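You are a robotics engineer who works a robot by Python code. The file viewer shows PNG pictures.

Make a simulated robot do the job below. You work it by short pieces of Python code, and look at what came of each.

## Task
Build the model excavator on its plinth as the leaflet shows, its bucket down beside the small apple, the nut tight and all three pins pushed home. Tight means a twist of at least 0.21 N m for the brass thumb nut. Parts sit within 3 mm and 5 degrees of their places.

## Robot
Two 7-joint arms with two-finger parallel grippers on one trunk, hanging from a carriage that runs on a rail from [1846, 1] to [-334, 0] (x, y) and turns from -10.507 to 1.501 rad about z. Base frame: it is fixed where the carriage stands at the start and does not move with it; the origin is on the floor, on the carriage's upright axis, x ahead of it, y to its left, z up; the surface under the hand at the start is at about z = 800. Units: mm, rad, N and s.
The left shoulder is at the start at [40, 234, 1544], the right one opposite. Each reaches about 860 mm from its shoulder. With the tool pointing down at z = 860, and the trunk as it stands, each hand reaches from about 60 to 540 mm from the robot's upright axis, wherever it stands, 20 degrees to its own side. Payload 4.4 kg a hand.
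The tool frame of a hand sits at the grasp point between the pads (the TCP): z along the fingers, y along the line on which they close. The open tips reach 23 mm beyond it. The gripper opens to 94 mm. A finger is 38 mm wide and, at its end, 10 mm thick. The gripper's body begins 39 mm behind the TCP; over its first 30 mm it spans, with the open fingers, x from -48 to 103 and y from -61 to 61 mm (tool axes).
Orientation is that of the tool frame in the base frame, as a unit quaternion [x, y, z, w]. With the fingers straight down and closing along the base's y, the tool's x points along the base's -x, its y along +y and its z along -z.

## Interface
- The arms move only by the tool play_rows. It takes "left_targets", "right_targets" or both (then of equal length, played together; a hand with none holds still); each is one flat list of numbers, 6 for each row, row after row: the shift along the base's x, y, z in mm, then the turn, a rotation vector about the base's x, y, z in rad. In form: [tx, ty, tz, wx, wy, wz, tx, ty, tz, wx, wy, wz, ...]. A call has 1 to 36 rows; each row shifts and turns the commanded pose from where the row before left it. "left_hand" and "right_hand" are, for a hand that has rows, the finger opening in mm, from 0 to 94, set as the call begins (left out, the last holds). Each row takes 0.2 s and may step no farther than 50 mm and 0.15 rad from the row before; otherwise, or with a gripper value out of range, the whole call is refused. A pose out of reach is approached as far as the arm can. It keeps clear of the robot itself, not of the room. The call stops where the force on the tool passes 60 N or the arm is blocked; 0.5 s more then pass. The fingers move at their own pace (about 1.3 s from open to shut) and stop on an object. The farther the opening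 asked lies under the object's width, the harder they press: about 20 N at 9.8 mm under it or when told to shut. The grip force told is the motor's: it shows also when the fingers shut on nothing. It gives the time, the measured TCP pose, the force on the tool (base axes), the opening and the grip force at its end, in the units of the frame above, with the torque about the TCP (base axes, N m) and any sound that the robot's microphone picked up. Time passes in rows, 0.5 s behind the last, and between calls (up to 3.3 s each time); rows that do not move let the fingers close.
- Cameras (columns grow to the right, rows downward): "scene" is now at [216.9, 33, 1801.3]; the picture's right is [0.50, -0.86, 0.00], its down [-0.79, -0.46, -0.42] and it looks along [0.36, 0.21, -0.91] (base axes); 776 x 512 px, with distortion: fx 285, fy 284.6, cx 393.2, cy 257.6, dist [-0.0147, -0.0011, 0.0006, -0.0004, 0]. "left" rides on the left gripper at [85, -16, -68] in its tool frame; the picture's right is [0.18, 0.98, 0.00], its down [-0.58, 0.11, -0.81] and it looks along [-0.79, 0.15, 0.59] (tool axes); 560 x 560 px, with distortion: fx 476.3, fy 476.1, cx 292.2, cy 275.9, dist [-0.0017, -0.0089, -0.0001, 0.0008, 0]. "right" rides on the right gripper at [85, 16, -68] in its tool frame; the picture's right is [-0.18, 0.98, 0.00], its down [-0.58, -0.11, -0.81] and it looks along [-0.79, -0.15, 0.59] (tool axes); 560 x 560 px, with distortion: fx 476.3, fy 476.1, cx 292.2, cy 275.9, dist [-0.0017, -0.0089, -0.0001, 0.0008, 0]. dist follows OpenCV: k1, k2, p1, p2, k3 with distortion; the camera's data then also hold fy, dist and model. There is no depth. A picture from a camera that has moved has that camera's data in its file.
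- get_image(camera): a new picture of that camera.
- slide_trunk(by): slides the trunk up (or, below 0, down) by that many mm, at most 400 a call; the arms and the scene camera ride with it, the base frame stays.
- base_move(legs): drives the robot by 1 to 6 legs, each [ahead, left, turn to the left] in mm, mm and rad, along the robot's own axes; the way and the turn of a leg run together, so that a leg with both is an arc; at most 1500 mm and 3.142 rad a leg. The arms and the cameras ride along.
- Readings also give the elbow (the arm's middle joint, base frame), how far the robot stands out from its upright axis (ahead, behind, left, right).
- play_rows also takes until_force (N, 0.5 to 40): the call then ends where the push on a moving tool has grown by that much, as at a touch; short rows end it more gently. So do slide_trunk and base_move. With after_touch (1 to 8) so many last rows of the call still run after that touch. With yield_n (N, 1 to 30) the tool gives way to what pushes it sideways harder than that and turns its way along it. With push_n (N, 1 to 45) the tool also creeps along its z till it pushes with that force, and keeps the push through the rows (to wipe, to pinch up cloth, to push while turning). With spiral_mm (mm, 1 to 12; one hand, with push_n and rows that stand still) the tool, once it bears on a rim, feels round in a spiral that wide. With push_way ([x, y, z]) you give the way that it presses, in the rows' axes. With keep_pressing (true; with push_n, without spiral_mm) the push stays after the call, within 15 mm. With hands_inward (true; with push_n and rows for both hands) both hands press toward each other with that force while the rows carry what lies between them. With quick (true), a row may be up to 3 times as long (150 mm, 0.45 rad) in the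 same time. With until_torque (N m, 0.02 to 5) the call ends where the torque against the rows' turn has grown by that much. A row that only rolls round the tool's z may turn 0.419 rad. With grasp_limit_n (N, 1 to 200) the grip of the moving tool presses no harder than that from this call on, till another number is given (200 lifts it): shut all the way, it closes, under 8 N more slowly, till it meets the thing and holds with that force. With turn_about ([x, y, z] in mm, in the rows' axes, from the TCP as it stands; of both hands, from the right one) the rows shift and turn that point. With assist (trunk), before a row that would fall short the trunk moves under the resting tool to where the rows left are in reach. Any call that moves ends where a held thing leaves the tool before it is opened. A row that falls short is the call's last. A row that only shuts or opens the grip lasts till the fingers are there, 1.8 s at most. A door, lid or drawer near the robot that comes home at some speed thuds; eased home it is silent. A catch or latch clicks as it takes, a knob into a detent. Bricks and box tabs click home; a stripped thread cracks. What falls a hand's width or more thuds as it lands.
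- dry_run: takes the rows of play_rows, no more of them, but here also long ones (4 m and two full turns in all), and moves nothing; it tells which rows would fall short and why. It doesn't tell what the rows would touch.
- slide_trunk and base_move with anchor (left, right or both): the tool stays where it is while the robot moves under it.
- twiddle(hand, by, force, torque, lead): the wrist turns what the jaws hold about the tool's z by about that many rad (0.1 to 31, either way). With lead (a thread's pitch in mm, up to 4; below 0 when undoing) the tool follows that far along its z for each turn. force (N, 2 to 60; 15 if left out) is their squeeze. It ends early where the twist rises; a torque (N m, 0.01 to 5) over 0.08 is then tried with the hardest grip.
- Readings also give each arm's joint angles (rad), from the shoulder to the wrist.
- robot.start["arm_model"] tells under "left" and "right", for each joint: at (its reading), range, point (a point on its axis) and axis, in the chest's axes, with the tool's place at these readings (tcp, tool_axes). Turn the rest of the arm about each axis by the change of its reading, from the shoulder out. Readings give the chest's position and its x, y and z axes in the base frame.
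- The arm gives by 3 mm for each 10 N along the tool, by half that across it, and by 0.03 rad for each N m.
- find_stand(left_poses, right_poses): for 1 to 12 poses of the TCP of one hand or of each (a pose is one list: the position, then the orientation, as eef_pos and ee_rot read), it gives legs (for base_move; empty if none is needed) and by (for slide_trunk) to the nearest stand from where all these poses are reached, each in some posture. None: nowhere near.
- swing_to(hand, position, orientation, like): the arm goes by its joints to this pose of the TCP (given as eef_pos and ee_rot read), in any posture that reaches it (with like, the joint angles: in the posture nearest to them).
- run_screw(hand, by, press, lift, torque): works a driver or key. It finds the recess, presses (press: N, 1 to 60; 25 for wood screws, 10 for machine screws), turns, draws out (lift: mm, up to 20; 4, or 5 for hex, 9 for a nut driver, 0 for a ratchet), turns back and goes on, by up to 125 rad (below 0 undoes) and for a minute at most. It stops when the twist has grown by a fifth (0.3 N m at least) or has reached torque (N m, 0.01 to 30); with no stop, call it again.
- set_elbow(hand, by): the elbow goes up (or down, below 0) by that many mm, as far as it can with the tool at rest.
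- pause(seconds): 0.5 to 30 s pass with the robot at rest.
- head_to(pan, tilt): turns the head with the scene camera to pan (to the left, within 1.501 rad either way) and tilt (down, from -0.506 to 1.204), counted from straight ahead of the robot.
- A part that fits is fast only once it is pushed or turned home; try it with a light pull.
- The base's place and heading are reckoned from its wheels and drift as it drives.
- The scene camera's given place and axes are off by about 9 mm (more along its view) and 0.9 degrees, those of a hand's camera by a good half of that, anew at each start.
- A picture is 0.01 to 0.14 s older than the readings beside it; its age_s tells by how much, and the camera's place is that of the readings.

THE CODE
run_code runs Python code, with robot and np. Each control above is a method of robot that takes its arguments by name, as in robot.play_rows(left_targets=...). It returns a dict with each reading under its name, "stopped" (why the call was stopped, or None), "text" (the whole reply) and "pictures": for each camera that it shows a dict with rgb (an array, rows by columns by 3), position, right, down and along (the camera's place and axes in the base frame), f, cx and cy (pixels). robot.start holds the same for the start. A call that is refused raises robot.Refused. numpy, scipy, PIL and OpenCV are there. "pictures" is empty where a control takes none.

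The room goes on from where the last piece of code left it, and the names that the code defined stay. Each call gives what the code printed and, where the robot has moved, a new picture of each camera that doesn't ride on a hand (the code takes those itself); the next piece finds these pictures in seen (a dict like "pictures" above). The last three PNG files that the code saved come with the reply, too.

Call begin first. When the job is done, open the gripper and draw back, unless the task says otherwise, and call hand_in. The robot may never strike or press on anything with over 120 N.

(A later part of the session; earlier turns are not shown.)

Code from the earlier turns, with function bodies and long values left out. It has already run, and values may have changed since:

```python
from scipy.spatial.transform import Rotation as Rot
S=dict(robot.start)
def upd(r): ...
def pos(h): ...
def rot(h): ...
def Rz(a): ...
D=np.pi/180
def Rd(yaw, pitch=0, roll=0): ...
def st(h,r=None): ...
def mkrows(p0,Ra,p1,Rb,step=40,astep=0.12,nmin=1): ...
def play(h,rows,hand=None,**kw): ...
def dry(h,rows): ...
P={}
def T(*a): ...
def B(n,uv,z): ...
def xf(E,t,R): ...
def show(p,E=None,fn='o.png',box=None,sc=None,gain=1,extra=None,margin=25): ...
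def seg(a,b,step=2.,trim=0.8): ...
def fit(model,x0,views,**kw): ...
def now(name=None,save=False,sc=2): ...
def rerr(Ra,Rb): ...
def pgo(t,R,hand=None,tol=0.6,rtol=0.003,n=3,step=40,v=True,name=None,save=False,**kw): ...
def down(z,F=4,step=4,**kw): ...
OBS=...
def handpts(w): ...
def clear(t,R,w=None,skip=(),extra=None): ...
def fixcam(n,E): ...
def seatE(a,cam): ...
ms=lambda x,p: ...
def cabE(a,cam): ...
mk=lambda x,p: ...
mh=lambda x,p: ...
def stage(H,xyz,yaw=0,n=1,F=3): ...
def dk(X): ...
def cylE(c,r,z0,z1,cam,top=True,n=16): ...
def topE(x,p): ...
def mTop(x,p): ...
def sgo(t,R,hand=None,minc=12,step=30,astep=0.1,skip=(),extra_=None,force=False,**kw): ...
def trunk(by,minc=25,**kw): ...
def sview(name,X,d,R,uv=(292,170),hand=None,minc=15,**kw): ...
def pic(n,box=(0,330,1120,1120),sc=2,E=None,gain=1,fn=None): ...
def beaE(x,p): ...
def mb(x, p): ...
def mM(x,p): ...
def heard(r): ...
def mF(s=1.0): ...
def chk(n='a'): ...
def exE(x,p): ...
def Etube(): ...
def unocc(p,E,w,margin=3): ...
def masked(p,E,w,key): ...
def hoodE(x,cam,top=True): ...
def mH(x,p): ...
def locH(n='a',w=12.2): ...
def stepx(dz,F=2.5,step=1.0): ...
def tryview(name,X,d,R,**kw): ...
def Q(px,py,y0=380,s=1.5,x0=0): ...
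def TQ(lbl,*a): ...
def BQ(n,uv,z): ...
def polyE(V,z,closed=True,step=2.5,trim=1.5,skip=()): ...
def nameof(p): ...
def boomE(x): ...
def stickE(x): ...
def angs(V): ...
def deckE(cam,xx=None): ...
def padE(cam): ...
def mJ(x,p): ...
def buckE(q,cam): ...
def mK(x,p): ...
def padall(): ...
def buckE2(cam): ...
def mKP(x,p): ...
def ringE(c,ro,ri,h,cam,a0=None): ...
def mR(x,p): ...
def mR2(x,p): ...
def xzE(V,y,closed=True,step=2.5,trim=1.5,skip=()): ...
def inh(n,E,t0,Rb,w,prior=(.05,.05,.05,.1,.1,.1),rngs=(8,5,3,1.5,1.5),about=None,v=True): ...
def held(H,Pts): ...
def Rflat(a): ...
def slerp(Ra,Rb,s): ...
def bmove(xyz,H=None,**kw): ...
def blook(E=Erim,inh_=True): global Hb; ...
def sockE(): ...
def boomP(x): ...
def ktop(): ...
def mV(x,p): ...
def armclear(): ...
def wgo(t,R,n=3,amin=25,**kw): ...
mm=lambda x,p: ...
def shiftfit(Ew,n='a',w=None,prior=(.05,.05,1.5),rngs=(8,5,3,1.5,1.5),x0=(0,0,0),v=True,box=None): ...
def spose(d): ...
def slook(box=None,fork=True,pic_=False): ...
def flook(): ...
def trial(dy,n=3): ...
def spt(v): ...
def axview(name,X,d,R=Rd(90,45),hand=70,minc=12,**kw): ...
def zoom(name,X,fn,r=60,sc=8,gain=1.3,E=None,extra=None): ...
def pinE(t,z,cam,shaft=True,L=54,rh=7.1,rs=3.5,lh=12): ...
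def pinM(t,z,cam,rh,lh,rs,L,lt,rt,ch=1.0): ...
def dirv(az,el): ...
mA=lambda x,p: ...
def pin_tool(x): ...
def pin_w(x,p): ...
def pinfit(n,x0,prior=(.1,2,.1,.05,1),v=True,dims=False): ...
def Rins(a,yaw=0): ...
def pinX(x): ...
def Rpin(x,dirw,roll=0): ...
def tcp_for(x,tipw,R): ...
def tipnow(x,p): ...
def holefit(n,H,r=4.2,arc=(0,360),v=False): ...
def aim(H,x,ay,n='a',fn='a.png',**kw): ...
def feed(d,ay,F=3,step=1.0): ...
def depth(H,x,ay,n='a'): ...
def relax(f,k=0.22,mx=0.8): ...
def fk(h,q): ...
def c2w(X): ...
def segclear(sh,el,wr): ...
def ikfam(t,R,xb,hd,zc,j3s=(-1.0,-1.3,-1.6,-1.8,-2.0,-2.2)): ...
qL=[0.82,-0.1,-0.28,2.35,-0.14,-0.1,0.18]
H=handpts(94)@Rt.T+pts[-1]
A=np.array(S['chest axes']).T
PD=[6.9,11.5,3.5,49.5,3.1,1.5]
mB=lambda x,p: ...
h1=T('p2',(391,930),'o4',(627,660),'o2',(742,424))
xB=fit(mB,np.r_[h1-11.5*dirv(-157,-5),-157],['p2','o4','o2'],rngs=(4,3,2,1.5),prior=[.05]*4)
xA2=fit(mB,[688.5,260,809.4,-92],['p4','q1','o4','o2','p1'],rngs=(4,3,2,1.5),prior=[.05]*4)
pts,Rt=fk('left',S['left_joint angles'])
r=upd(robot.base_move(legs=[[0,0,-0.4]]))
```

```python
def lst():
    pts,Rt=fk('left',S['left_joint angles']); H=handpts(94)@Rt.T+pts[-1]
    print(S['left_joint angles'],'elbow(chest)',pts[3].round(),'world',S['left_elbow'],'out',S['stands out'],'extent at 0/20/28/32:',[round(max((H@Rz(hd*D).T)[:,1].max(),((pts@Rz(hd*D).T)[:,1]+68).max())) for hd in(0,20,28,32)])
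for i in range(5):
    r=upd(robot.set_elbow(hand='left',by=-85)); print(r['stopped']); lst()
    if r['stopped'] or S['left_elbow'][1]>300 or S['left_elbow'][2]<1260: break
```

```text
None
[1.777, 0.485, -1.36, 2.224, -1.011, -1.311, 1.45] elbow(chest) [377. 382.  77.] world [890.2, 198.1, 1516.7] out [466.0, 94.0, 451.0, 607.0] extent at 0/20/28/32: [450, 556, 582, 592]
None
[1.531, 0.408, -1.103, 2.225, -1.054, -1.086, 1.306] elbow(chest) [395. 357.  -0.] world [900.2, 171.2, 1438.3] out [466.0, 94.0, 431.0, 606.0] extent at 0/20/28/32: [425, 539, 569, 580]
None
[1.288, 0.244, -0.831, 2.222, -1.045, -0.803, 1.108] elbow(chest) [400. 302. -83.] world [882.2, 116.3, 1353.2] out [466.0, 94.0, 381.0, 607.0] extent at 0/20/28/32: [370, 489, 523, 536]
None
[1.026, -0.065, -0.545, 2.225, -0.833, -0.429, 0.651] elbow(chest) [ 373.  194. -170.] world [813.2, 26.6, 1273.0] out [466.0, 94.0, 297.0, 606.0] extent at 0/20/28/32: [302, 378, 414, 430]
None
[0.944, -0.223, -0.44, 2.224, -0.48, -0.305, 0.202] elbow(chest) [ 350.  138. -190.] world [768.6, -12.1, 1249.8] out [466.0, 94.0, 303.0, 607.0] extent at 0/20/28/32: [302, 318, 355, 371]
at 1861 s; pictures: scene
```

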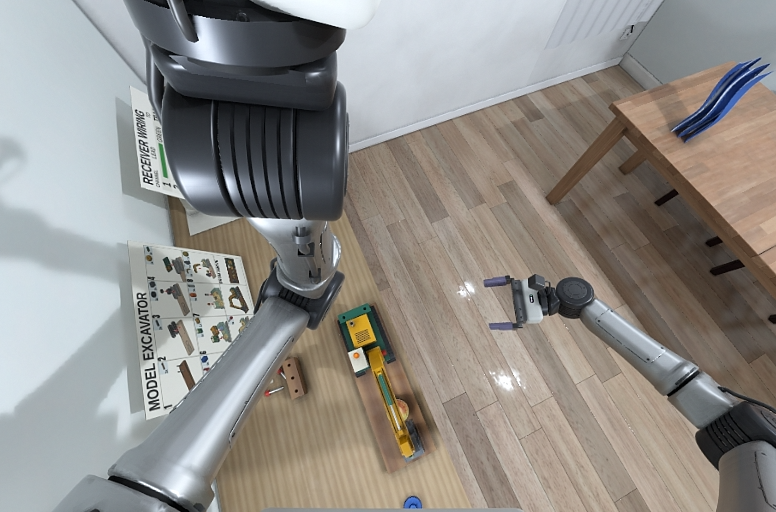

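```python
r=upd(robot.base_move(legs=[[0,0,0.41]])); print(r['stopped'],S['robot x, y, heading'])
r=upd(robot.base_move(legs=[[125,0,0]])); print(r['stopped'],S['robot x, y, heading'],pos('right'))
sgo([900,-260,1010],Rd(0,0,60),hand=94); sgo([900,-240,1000],Rd(30,0))
r=upd(robot.base_move(legs=[[0,0,0.5]])); print(r['stopped'],S['robot x, y, heading'],pos('right'),S['left_elbow'],S['left_eef_pos']); st('right',r); print(armclear())
print(dry('right',mkrows(pos('right'),rot('right'),[760,130,940],Rd(90,5),45,0.14)+mkrows(np.array([760,130,940.]),Rd(90,5),[647,215,900],Rd(90,5),45,0.14)+mkrows(np.array([647,215,900.]),Rd(90,5),[647,225,827],Rd(90,3),45,0.14))[:600])
```

```text
None [397.4, 0.1, -0.001]
None [513.9, -0.2, -0.002] [ 894.3 -248.3 1007.1]
None [514.3, 3.4, 0.492] [965.9 -28.5 997.7] [760.3, 291.0, 1248.6] [823.6, 204.0, 1724.6]
right t 1873.0 pos [965.9 -28.5 997.7] yaw 58.8 z [-0.001  0.002 -1.   ] F [-0.6, 0.6, -0.6] T [0.01, 0.0, -0.03] w 93.9 gf 0.1 stop None
    j [0.525, 0.845, -1.096, 1.96, 0.841, -1.466, 0.454] elb [916.0, -348.0, 1211.7] out [466.0, 94.0, 303.0, 575.0] base [514.3, 3.4, 0.492] chest z 1438.9
   >> stops so far: 1
((245.4, 'exm'), [916.0, -348.0, 1212.0])
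every row is in reach
at 1873 s; pictures: scene
```

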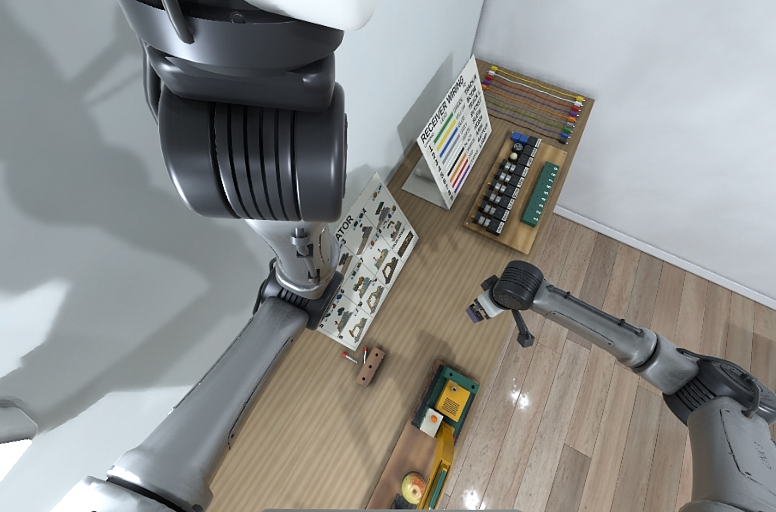

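```python
def ego(t,R,step=35,lim=75,**kw):
    t0=pos('right'); Ra=rot('right'); t=np.array(t,float); n=max(1,int(np.ceil(max(np.linalg.norm(t-t0)/step,np.linalg.norm(rerr(Ra,R))/0.25))))
    for i in range(1,n+1):
        r=sgo(t0+(t-t0)*i/n,slerp(Ra,R,i/n),**kw); a=armclear()
        if a[0][0]<lim and a[0][1].startswith(('boom','cab','beam','exm')):
            upd(robot.set_elbow(hand='right',by=40)); a=armclear()
        if a[0][0]<35: raise RuntimeError('arm near %s'%(a,))
    print('  at',pos('right'),'arm',a,'j',S['right_joint angles'])
ego([850,90,970],Rd(80,5),step=60)
ego([720,150,930],Rd(90,5))
ego([660,190,915],Rd(90,5)); mF(0.5); p=now('g1')
show('g1',np.vstack([mB(xA2,p),mB(xB,p)]),'a.png',box=(0,380,1120,1120),sc=3)
```

```text
at [851.   90.1 968.6] arm ((163.2, 'exm'), [892.0, -246.0, 1147.0]) j [0.522, 0.525, -1.285, 1.944, 0.613, -1.511, 0.375]
  at [721.2 151.2 930.9] arm ((96.4, 'boomM'), [838.0, -168.0, 1107.0]) j [0.452, 0.264, -1.47, 1.829, 0.447, -1.531, 0.401]
  at [658.8 189.3 915.9] arm ((103.2, 'boomM'), [850.0, -88.0, 1132.0]) j [0.616, 0.084, -1.763, 1.688, 0.539, -1.422, 0.674]
mean F [0.8, 0.9, 0.3] [0.01, 0.0, 0.01]
at 1883 s; pictures: scene, a.png
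```

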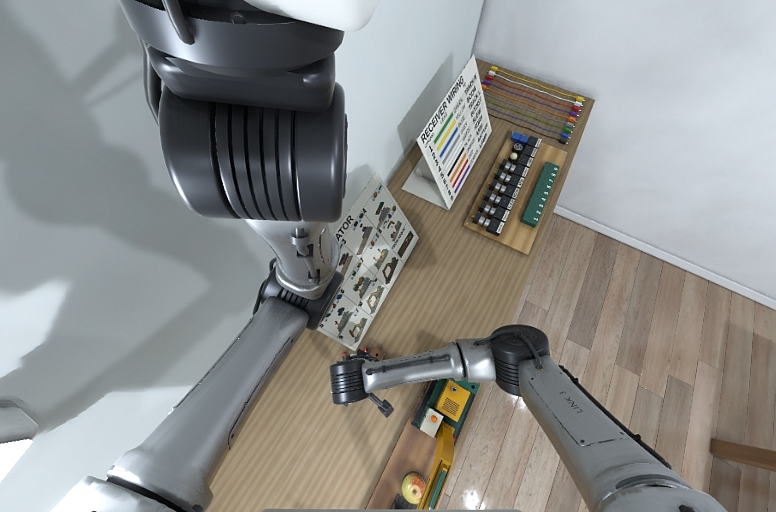

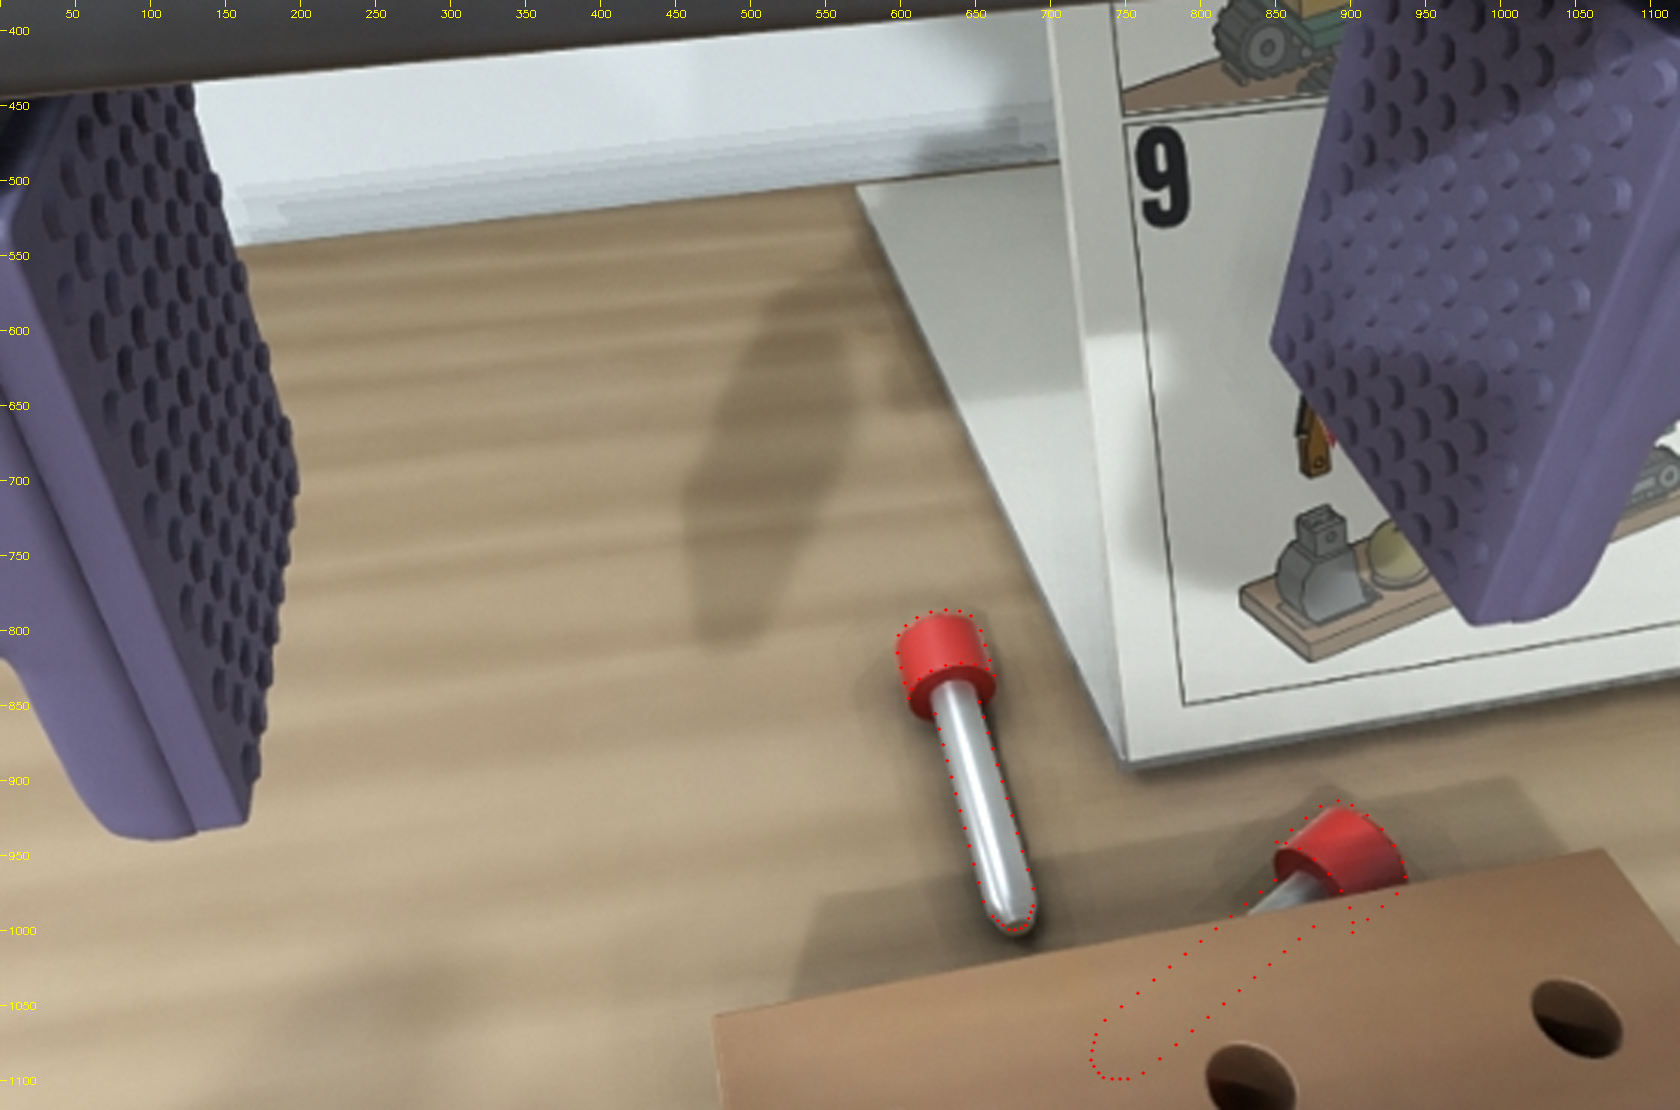

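```python
Rg=Rd(90,3); g=np.array([646.6,222,825.8])
for dz in(60,40,20,10,0): print(dz,clear(g+[0,0,dz],Rg,w=94,skip=('pins','table')))
ego(g+[0,0,62],Rg,minc=1,skip=('pins',))
p=pgo(g+[0,0,40],Rg,n=1,until_force=3,step=5,name='g2'); print(armclear())
def fingerE(p,w,dz=0):
    E=np.vstack([seg((-19,s*y,22.6),(19,s*y,22.6)) for s in(-1,1) for y in(w/2,w/2+10)]); return xf(E,p['tp']+[0,0,dz],p['tR'])
show('g2',np.vstack([mB(xA2,p),mB(xB,p)]),'a.png',box=(0,380,1120,1120),sc=3,extra=fingerE(p,94,g[2]-p['tp'][2]))
```

```text
60 (22.5, 'leaf1')
40 (14.4, 'leaf1')
20 (8.8, 'leaf1')
10 (6.0, 'leaf1')
0 (4.4, 'leaf1')
  at [645.3 220.6 886.4] arm ((99.3, 'boomM'), [818.0, -56.0, 1123.0]) j [0.581, -0.031, -1.763, 1.482, 0.552, -1.377, 0.627]
  err [-1.17 -1.39 -2.16] [-5.7 -1.9 -2.2] mrad
  err [ 0.03 -0.19  0.58] [ 2.1  4.5 -2.3] mrad
((95.9, 'boomM'), [812.0, -52.0, 1122.0])
at 1887 s; pictures: scene, a.png
```

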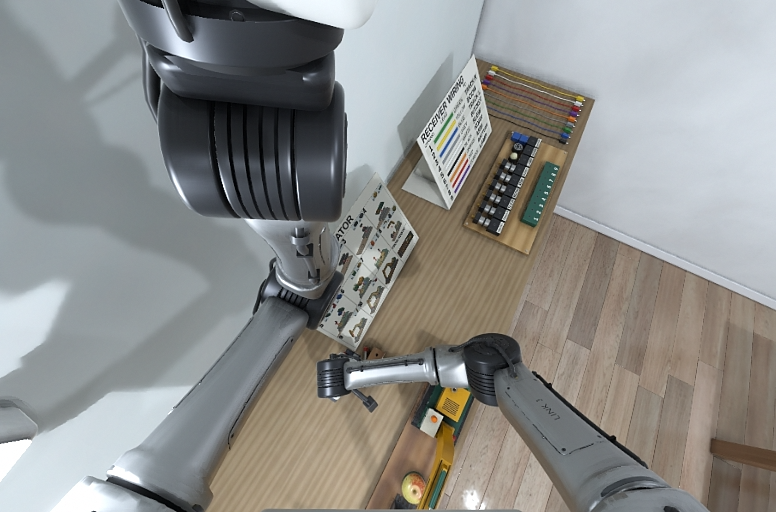

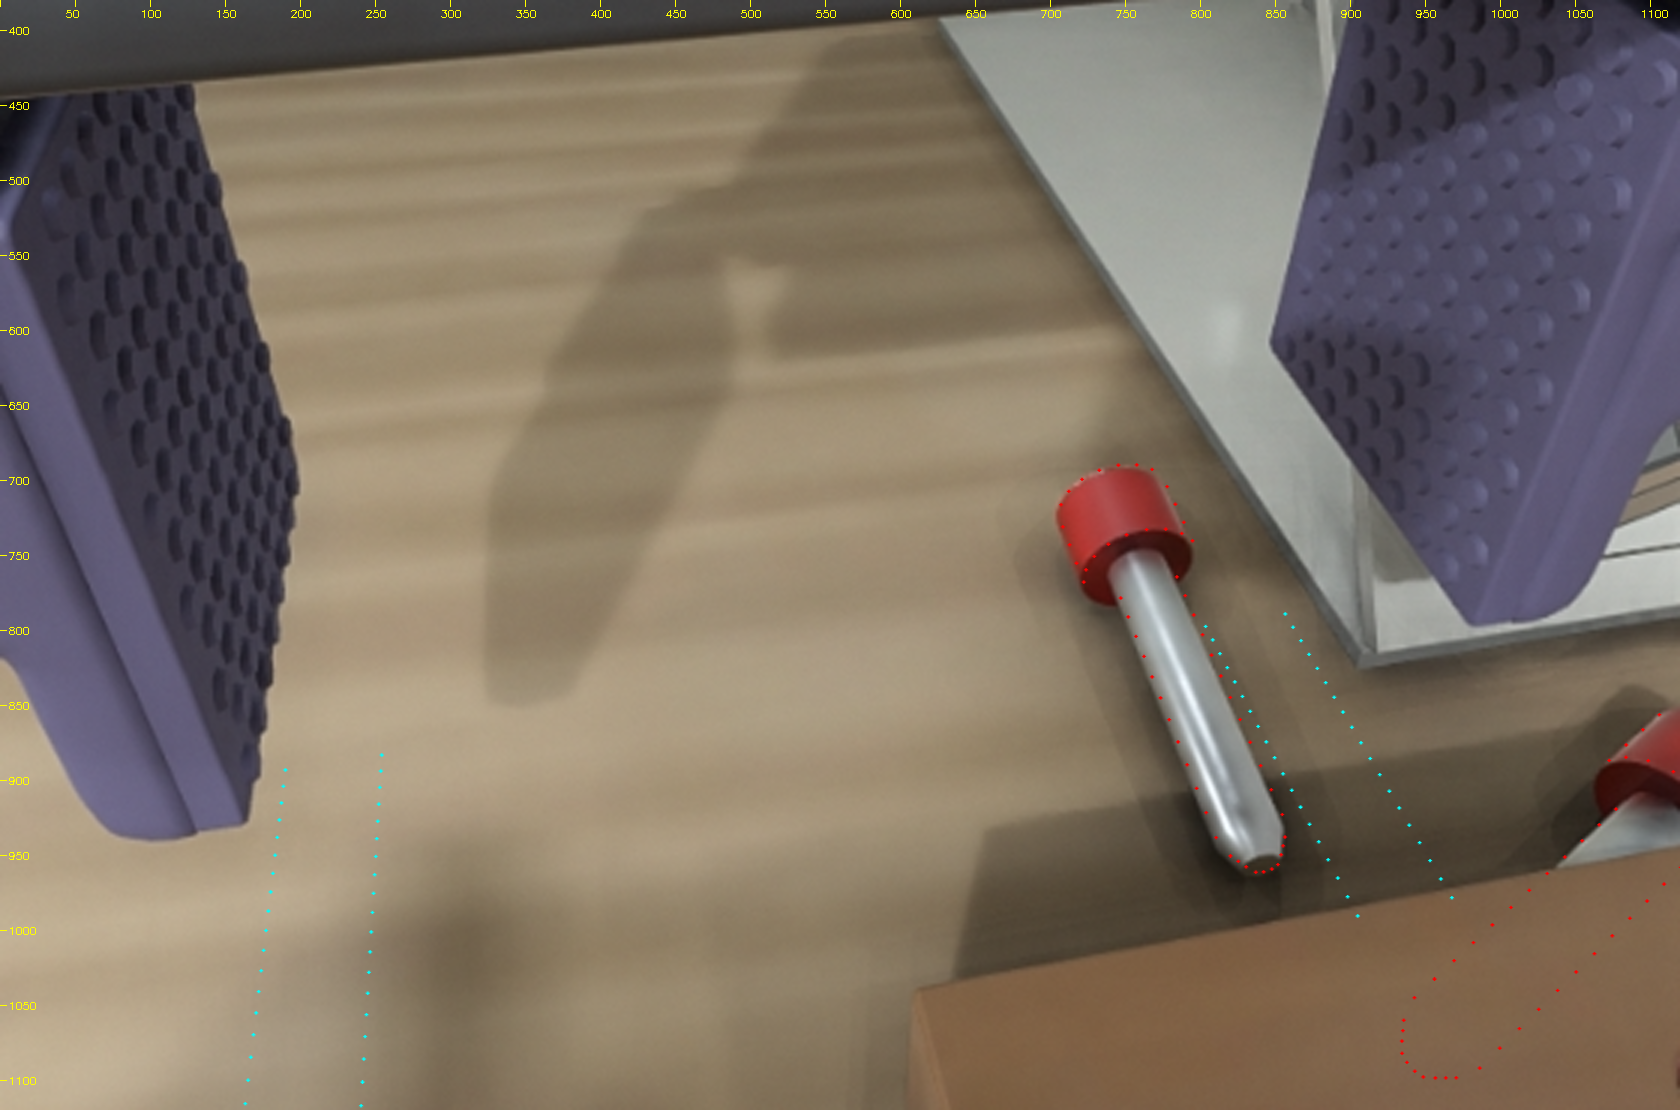

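```python
r=play('right',[[0.1,0,-5,0,0,0]]*6,until_force=3); heard(r); print(armclear())
if not r['stopped']:
    p=now('g3'); print(p['tp']-g)
    r=play('right',[[0,0,-1.2,0,0,0]]*12,until_force=3); heard(r); mF(0.5); p=now('g3'); print(p['tp'],armclear())
pic('g3',box=(0,380,1120,1120),sc=3)
```

```text
ran [] F [-0.2, 0.8, -0.3] T [0.03, -0.01, -0.02] pos [648.  222.3 835.5] w 93.9
((84.3, 'boomL'), [798.0, -52.0, 1116.0])
[1.025 0.38  9.968]
   stop [] F [0.4, -0.4, 1.1] T [0.02, 0.05, 0.03] pos [646.6 222.1 824.2] w 93.9
mean F [-1.2, 0.5, -0.3] [-0.01, 0.01, -0.04]
[647.133 221.88  823.902] ((79.7, 'boomL'), [792.0, -48.0, 1112.0])
at 1893 s; pictures: scene, g3.png
```

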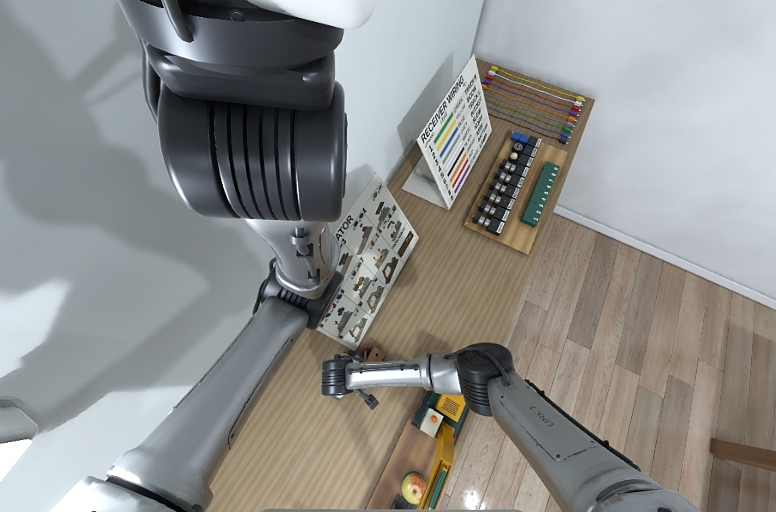

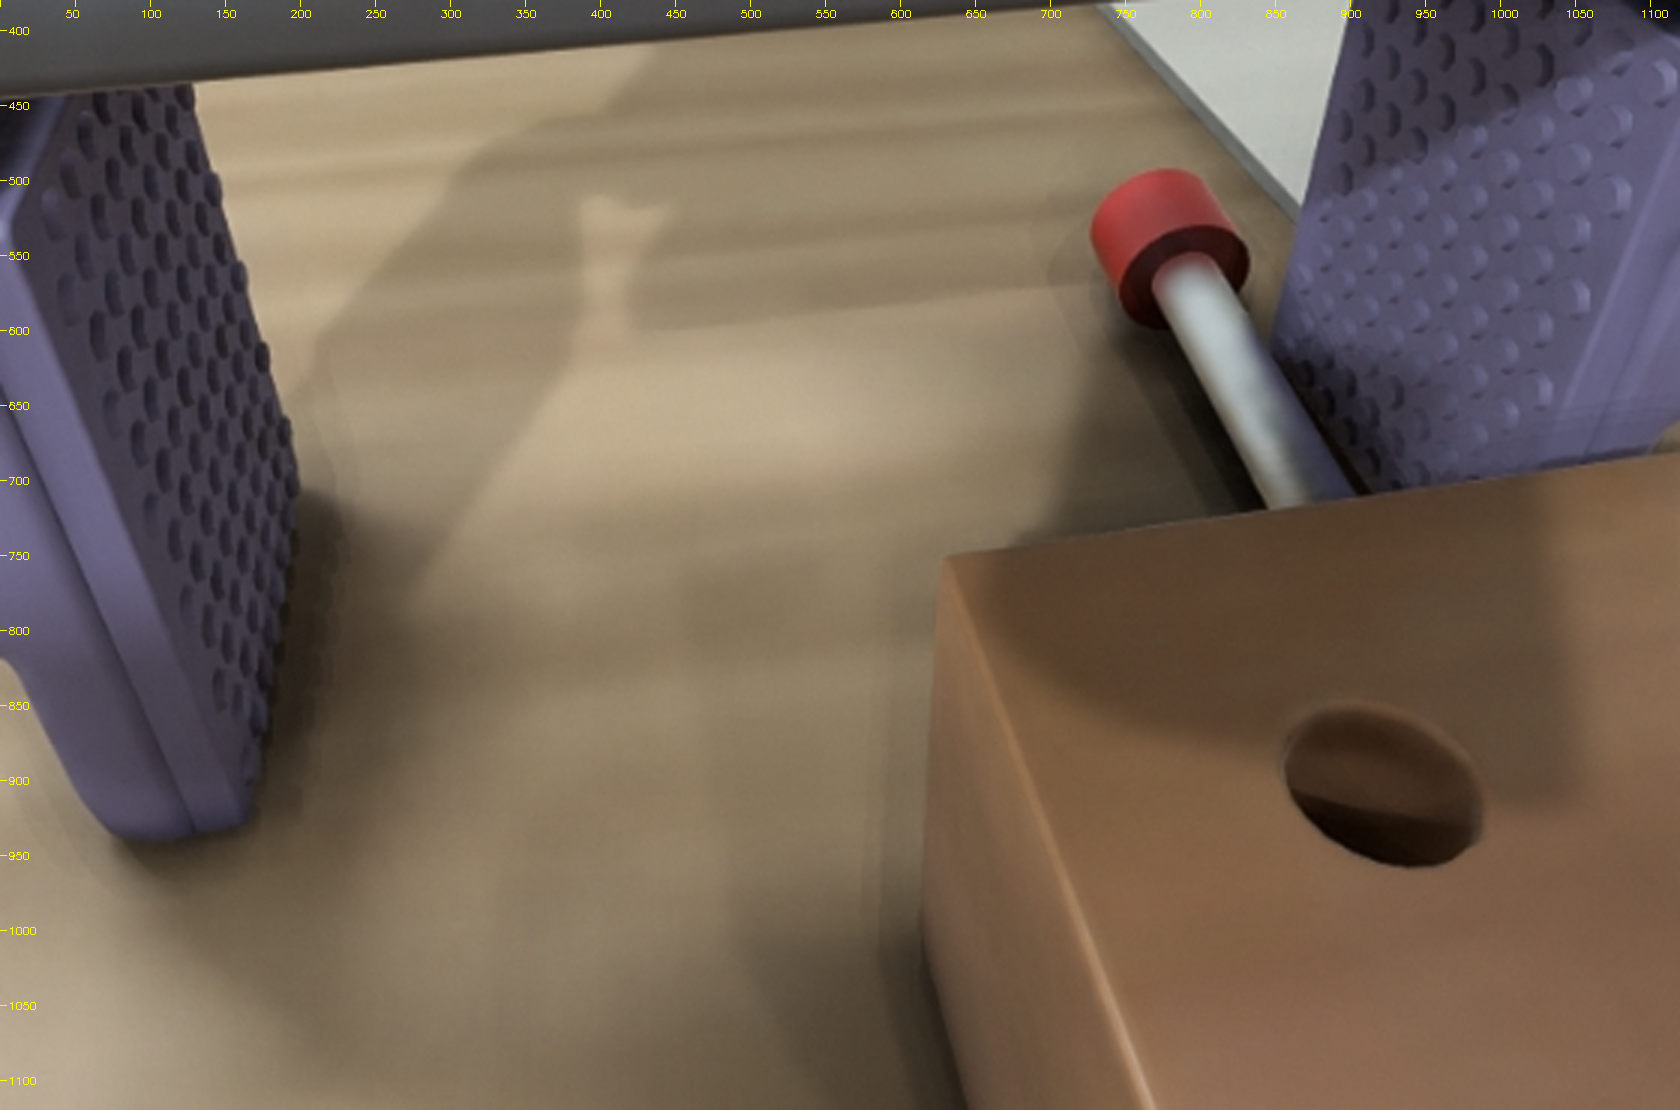

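```python
play('right',[[0,0,0.4,0,0,0]]*2); mF(0.5)
r=play('right',[[0]*6]*12,hand=0,grasp_limit_n=7); heard(r); print(S['right_gripper_force'])
now('g4'); pic('g4',box=(0,380,1120,1120),sc=3)
```

```text
mean F [0.1, 0.3, 0.8] [-0.03, 0.02, -0.02]
   ran [] F [-0.7, -0.1, -0.6] T [-0.03, 0.01, 0.02] pos [647.  222.7 825.4] w 6.6
7.9
at 1903 s; pictures: scene, g4.png
```

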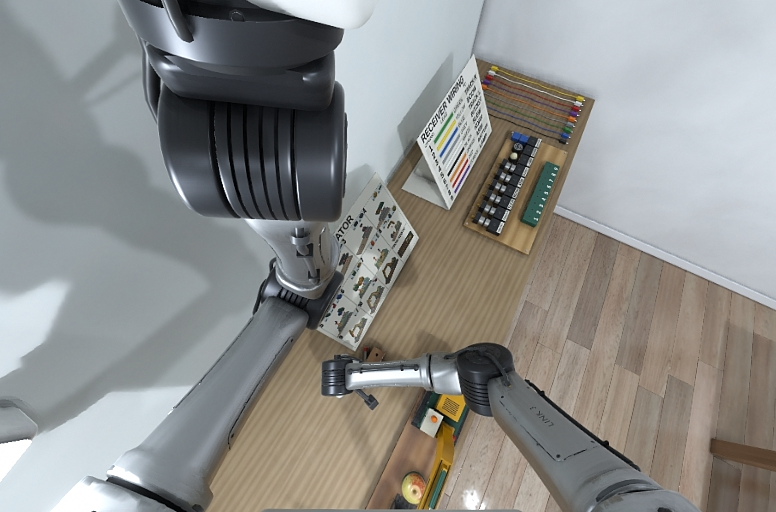

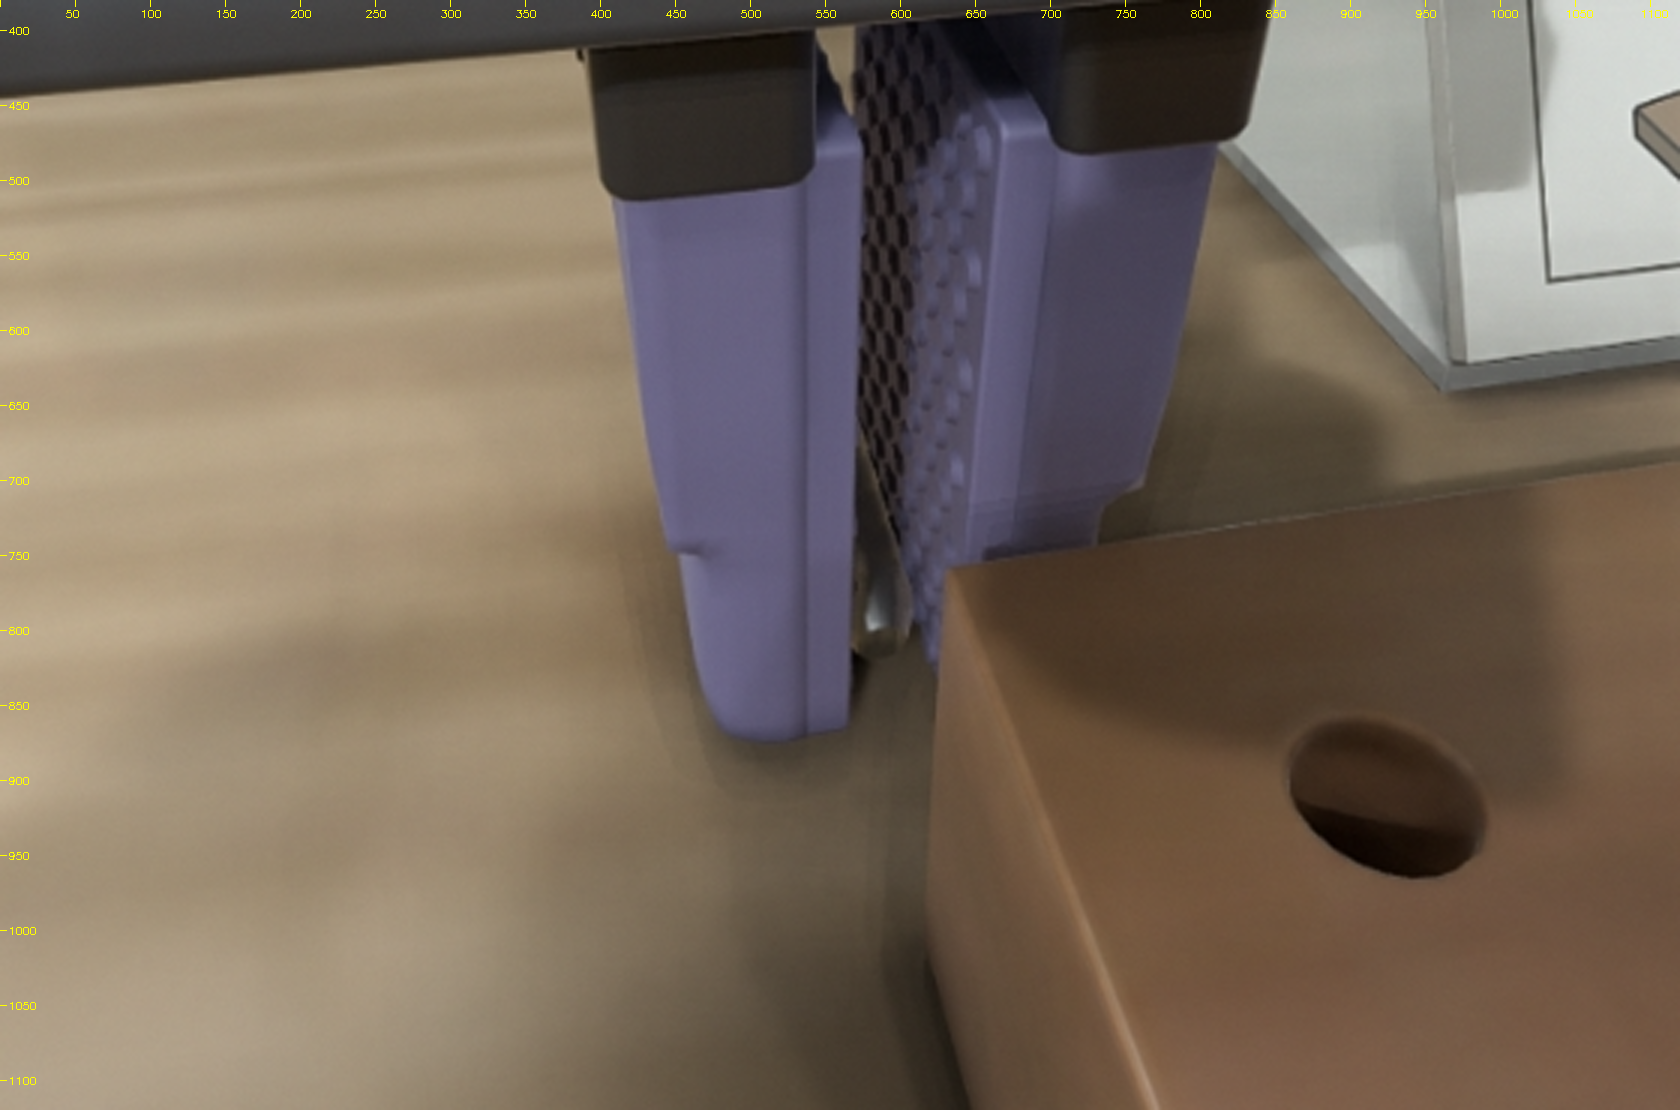

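```python
r=play('right',[[0]*6]*3,hand=0,grasp_limit_n=14); heard(r); print(S['right_gripper_force'])
p=now('g4'); zA=p['tp'][2]; print(zA)
r=play('right',[[0,0,2,0,0,0]]*5); heard(r); print(armclear())
r=play('right',[[0,-1,8,0,0,0]]*6); heard(r); print(armclear())
now('g5'); pic('g5',box=(200,380,900,1000),sc=3)
OBS['pins']=[686,742,186,220,818]
t1=np.array([880,40,900.]); t2=np.array([900,-70,870.])
for yw in(-90,-70,270):
    rows=mkrows(pos('right'),rot('right'),t1,Rd(90,3),60,0.3)+[list((t2-t1)/8)+[0,0,(yw-90)*D/8]]*8
    print(yw,dry('right',rows)[:300])
```

```text
ran [] F [0.8, 1.3, 0.3] T [0.04, 0.0, 0.04] pos [647.  222.7 825.4] w 6.5
12.0
825.3918146780932
   ran [] F [-0.8, 0.9, -0.8] T [-0.02, 0.02, 0.0] pos [647.4 222.5 834. ] w 6.5
((81.6, 'boomL'), [795.0, -53.0, 1114.0])
   ran [] F [-0.4, -0.3, -0.3] T [0.04, 0.02, 0.02] pos [646.7 217.5 882.2] w 6.5
((95.2, 'boomM'), [815.0, -58.0, 1118.0])
-90 every row is in reach
-70 every row is in reach
270 every row is in reach
at 1908 s; pictures: scene, g5.png
```

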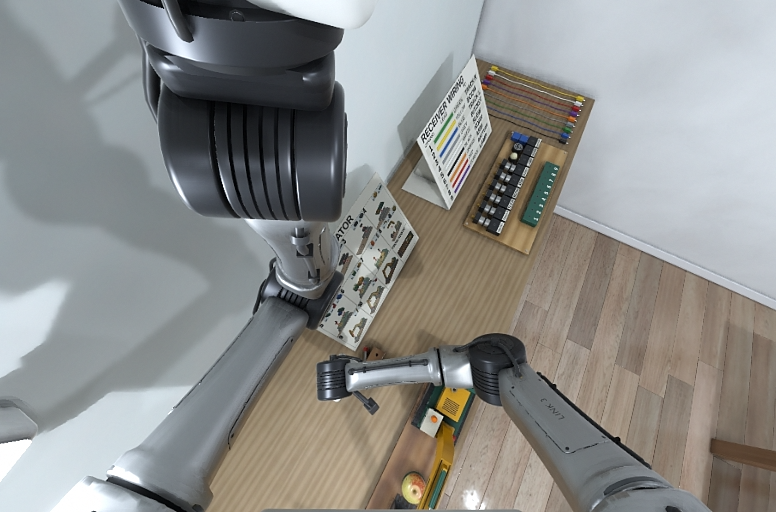

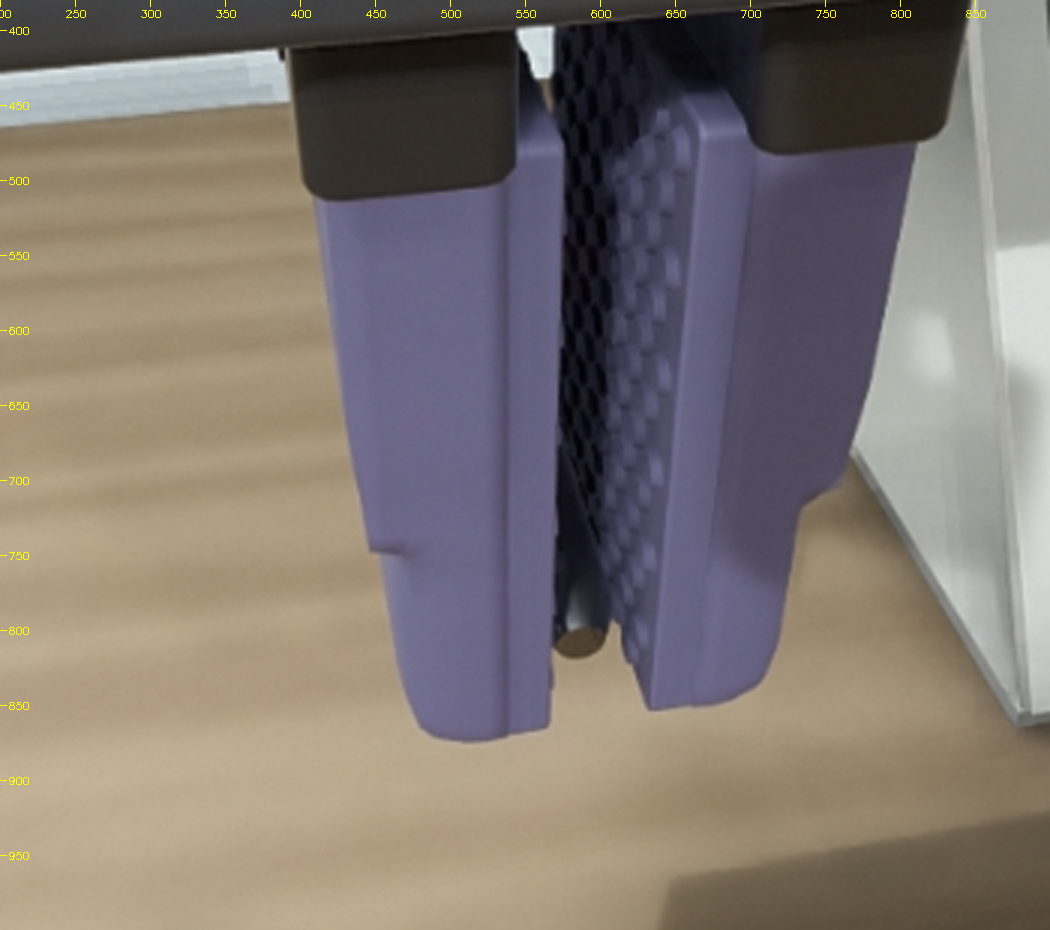

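```python
ego([700,170,895],Rd(90,3))
ego([900,110,885],Rd(90,3),step=50)
for yw in(30,-30,-90): sgo([900,110-(90-yw)*0.4,880],Rd(yw,3))
sgo([960,-67,860],Rd(-90,3)); st('right',r); now('g6'); pic('g6',box=(200,380,900,1000),sc=3); print(armclear())
```

```text
at [700.1 169.3 896.3] arm ((107.8, 'exm'), [864.0, -112.0, 1130.0]) j [0.628, 0.166, -1.744, 1.669, 0.569, -1.37, 0.604]
  at [900.7 112.  882.9] arm ((146.0, 'cw'), [941.0, -185.0, 1190.0]) j [0.796, 0.447, -1.676, 1.55, 0.822, -1.124, 0.225]
right t 1923.7 pos [962.  -66.2 857.8] yaw -90.0 z [-0.004 -0.047 -0.999] F [-1.0, -0.2, -0.4] T [0.01, -0.03, 0.01] w 6.5 gf 12.2 stop None
    j [0.042, 0.504, -0.531, 1.607, 0.436, -1.435, 2.557] elb [775.0, -314.7, 1107.2] out [466.0, 94.0, 303.0, 483.0] base [514.4, 3.4, 0.494] chest z 1438.7
   >> right joints allow a turn about the tool's z of: [2.967, -4.189]
   >> stops so far: 1
((124.0, 'cw'), [775.0, -315.0, 1107.0])
at 1924 s; pictures: scene, g6.png
```

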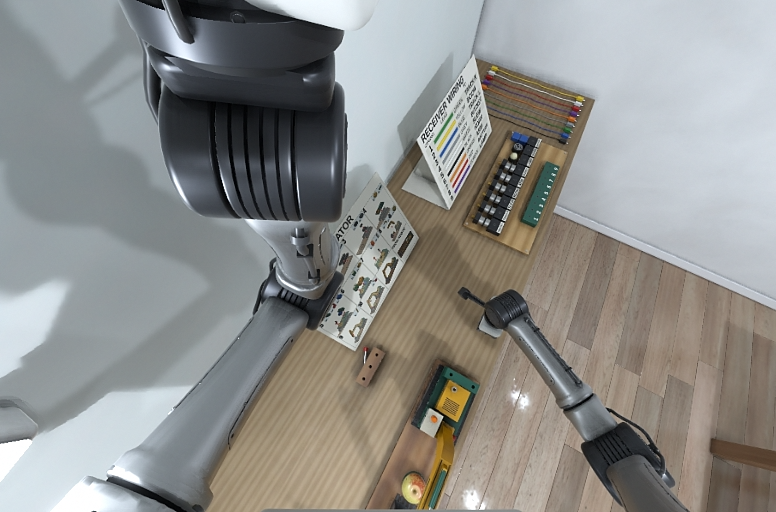

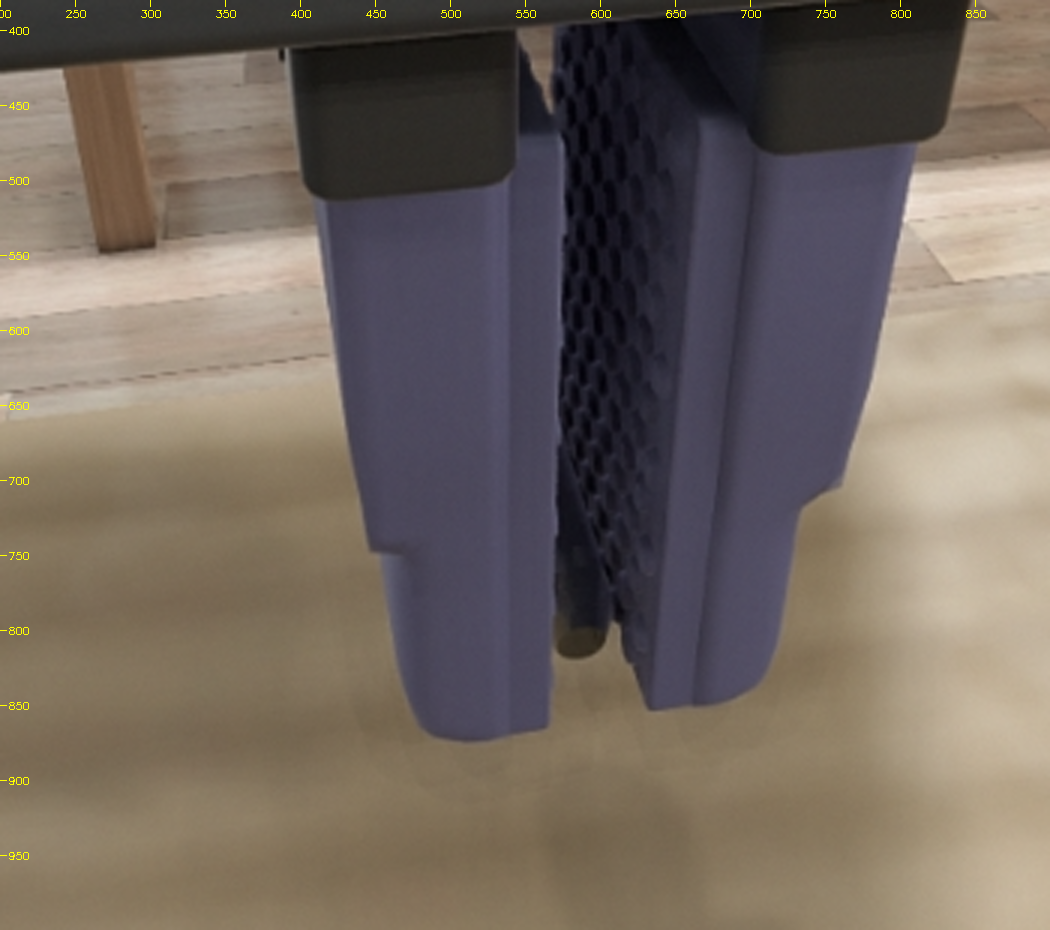

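```python
B('g6',(205,660),801); B('g6',(860,585),801)
down(831,step=5,F=3)
r=play('right',[[0,0,-0.8,0,0,0]]*12,until_force=2.5); heard(r); mF(0.5)
r=play('right',[[0]*6]*4,hand=10.5); heard(r); mF(0.5)
r=play('right',[[0]*6]*3,hand=20); 
r=play('right',[[0,0,3,0,0,0]]*5); r=play('right',[[0,-3,8,0,0,0]]*6,hand=60); mF(1); p=now('g7'); pic('g7',box=(0,380,1120,1120),sc=3)
```

```text
[1021.512 -143.724  801.   ]
[ 876.863 -142.712  801.   ]
   stop [] F [1.1, -0.2, -0.2] T [-0.02, -0.02, 0.03] pos [961.5 -66.9 824.5] w 6.5
mean F [1.0, 0.6, -0.1] [-0.01, -0.01, 0.02]
   ran [] F [-0.2, -0.5, 0.1] T [0.01, 0.03, -0.02] pos [961.5 -67.  824.5] w 10.5
mean F [-0.3, 0.8, 0.2] [0.05, 0.01, 0.04]
mean F [0.3, 0.3, -0.1] [0.01, 0.03, 0.04]
at 1937 s; pictures: scene, g7.png
```

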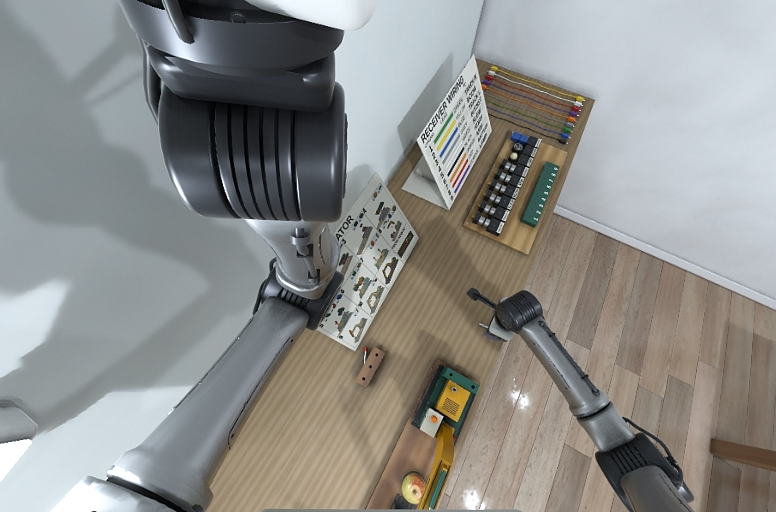

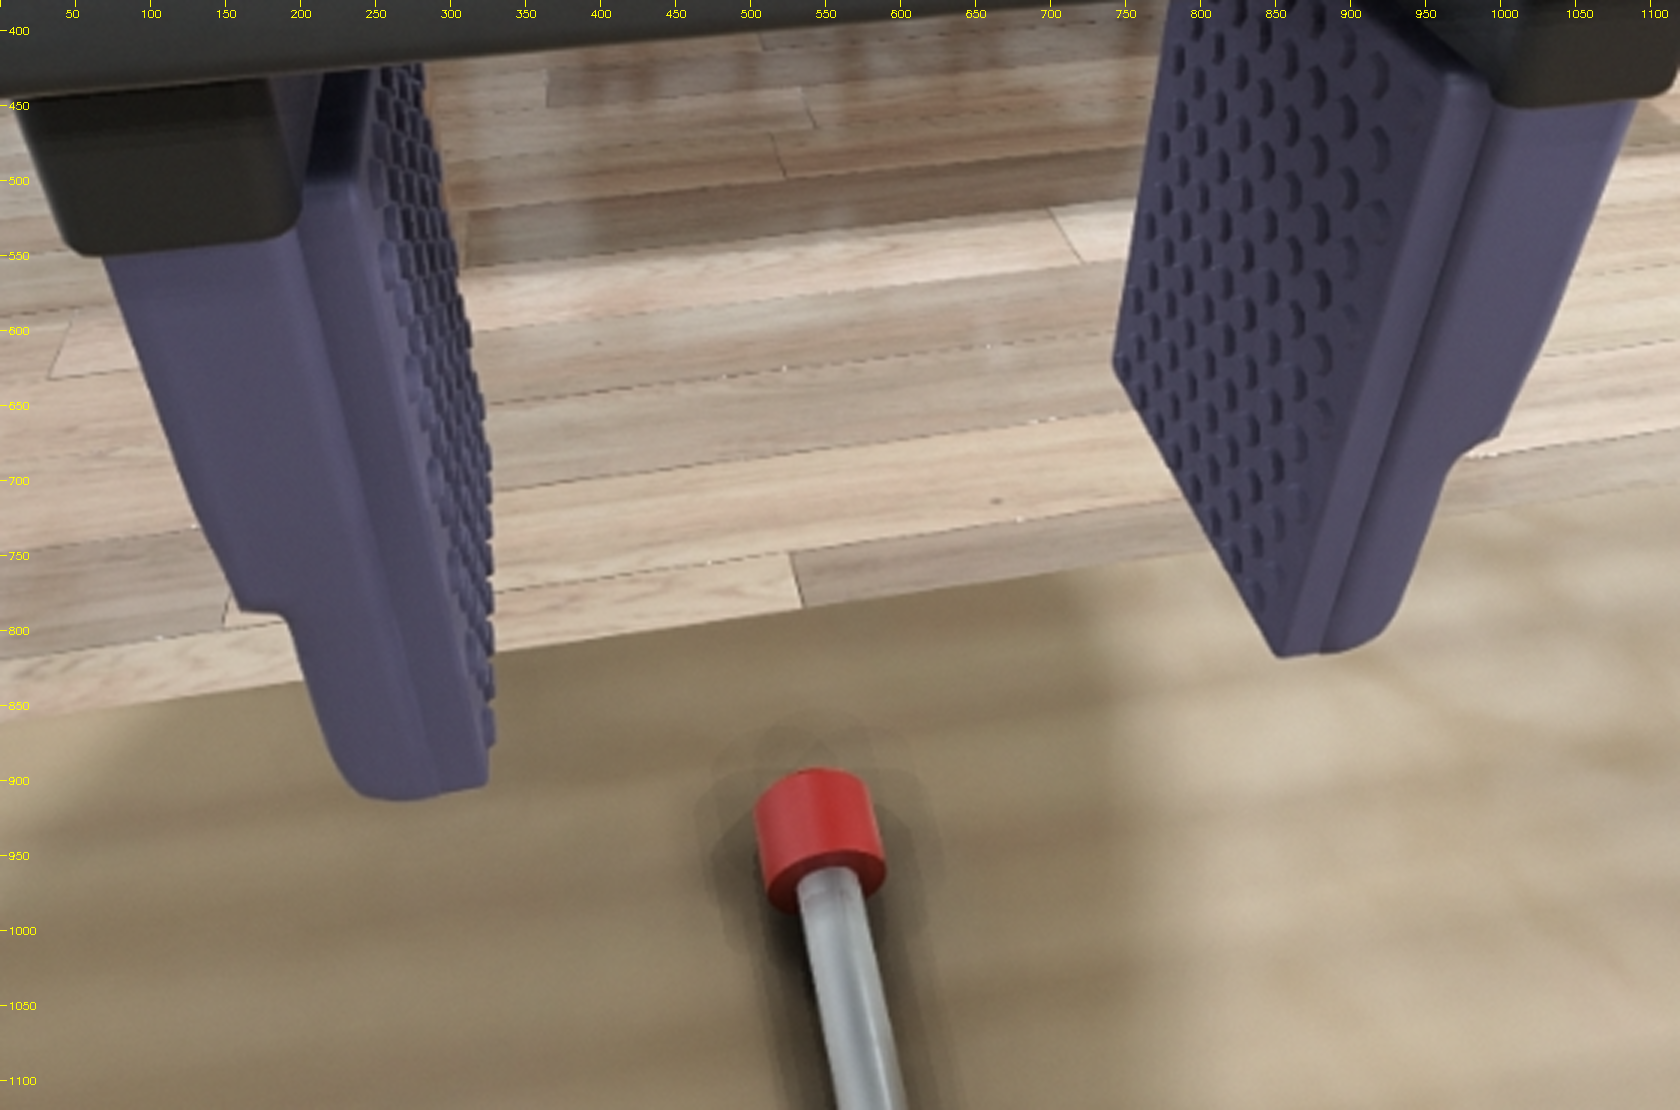

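```python
OBS['table'][2]=-144; OBS['pinA']=[952,970,-108,-55,817]
xA3=fit(mB,[961,-105,808,90],['g7'],rngs=(8,5,3,2,1.5),prior=[.05,.05,3,.05])
sgo([930,60,900],Rd(-45,3),hand=94); sgo([900,110,900],Rd(0,3))
Rg=Rd(0,3); g=np.array([697,161,825.4])
ego(g+[0,0,70],Rg,step=45); 
p=pgo(g+[0,0,42],Rg,n=1,until_force=3,step=5,name='g8'); print(armclear())
show('g8',mB(xB,p),'a.png',box=(0,380,1120,1120),sc=3,extra=fingerE(p,94,g[2]-p['tp'][2]))
```

```text
Traceback (most recent call last):
  File "code277", line 1, in <module>
    OBS['table'][2]=-144; OBS['pinA']=[952,970,-108,-55,817]
    ~~~~~~~~~~~~^^^
TypeError: 'tuple' object does not support item assignment
at 1937 s; pictures: none, as the robot has not moved
```

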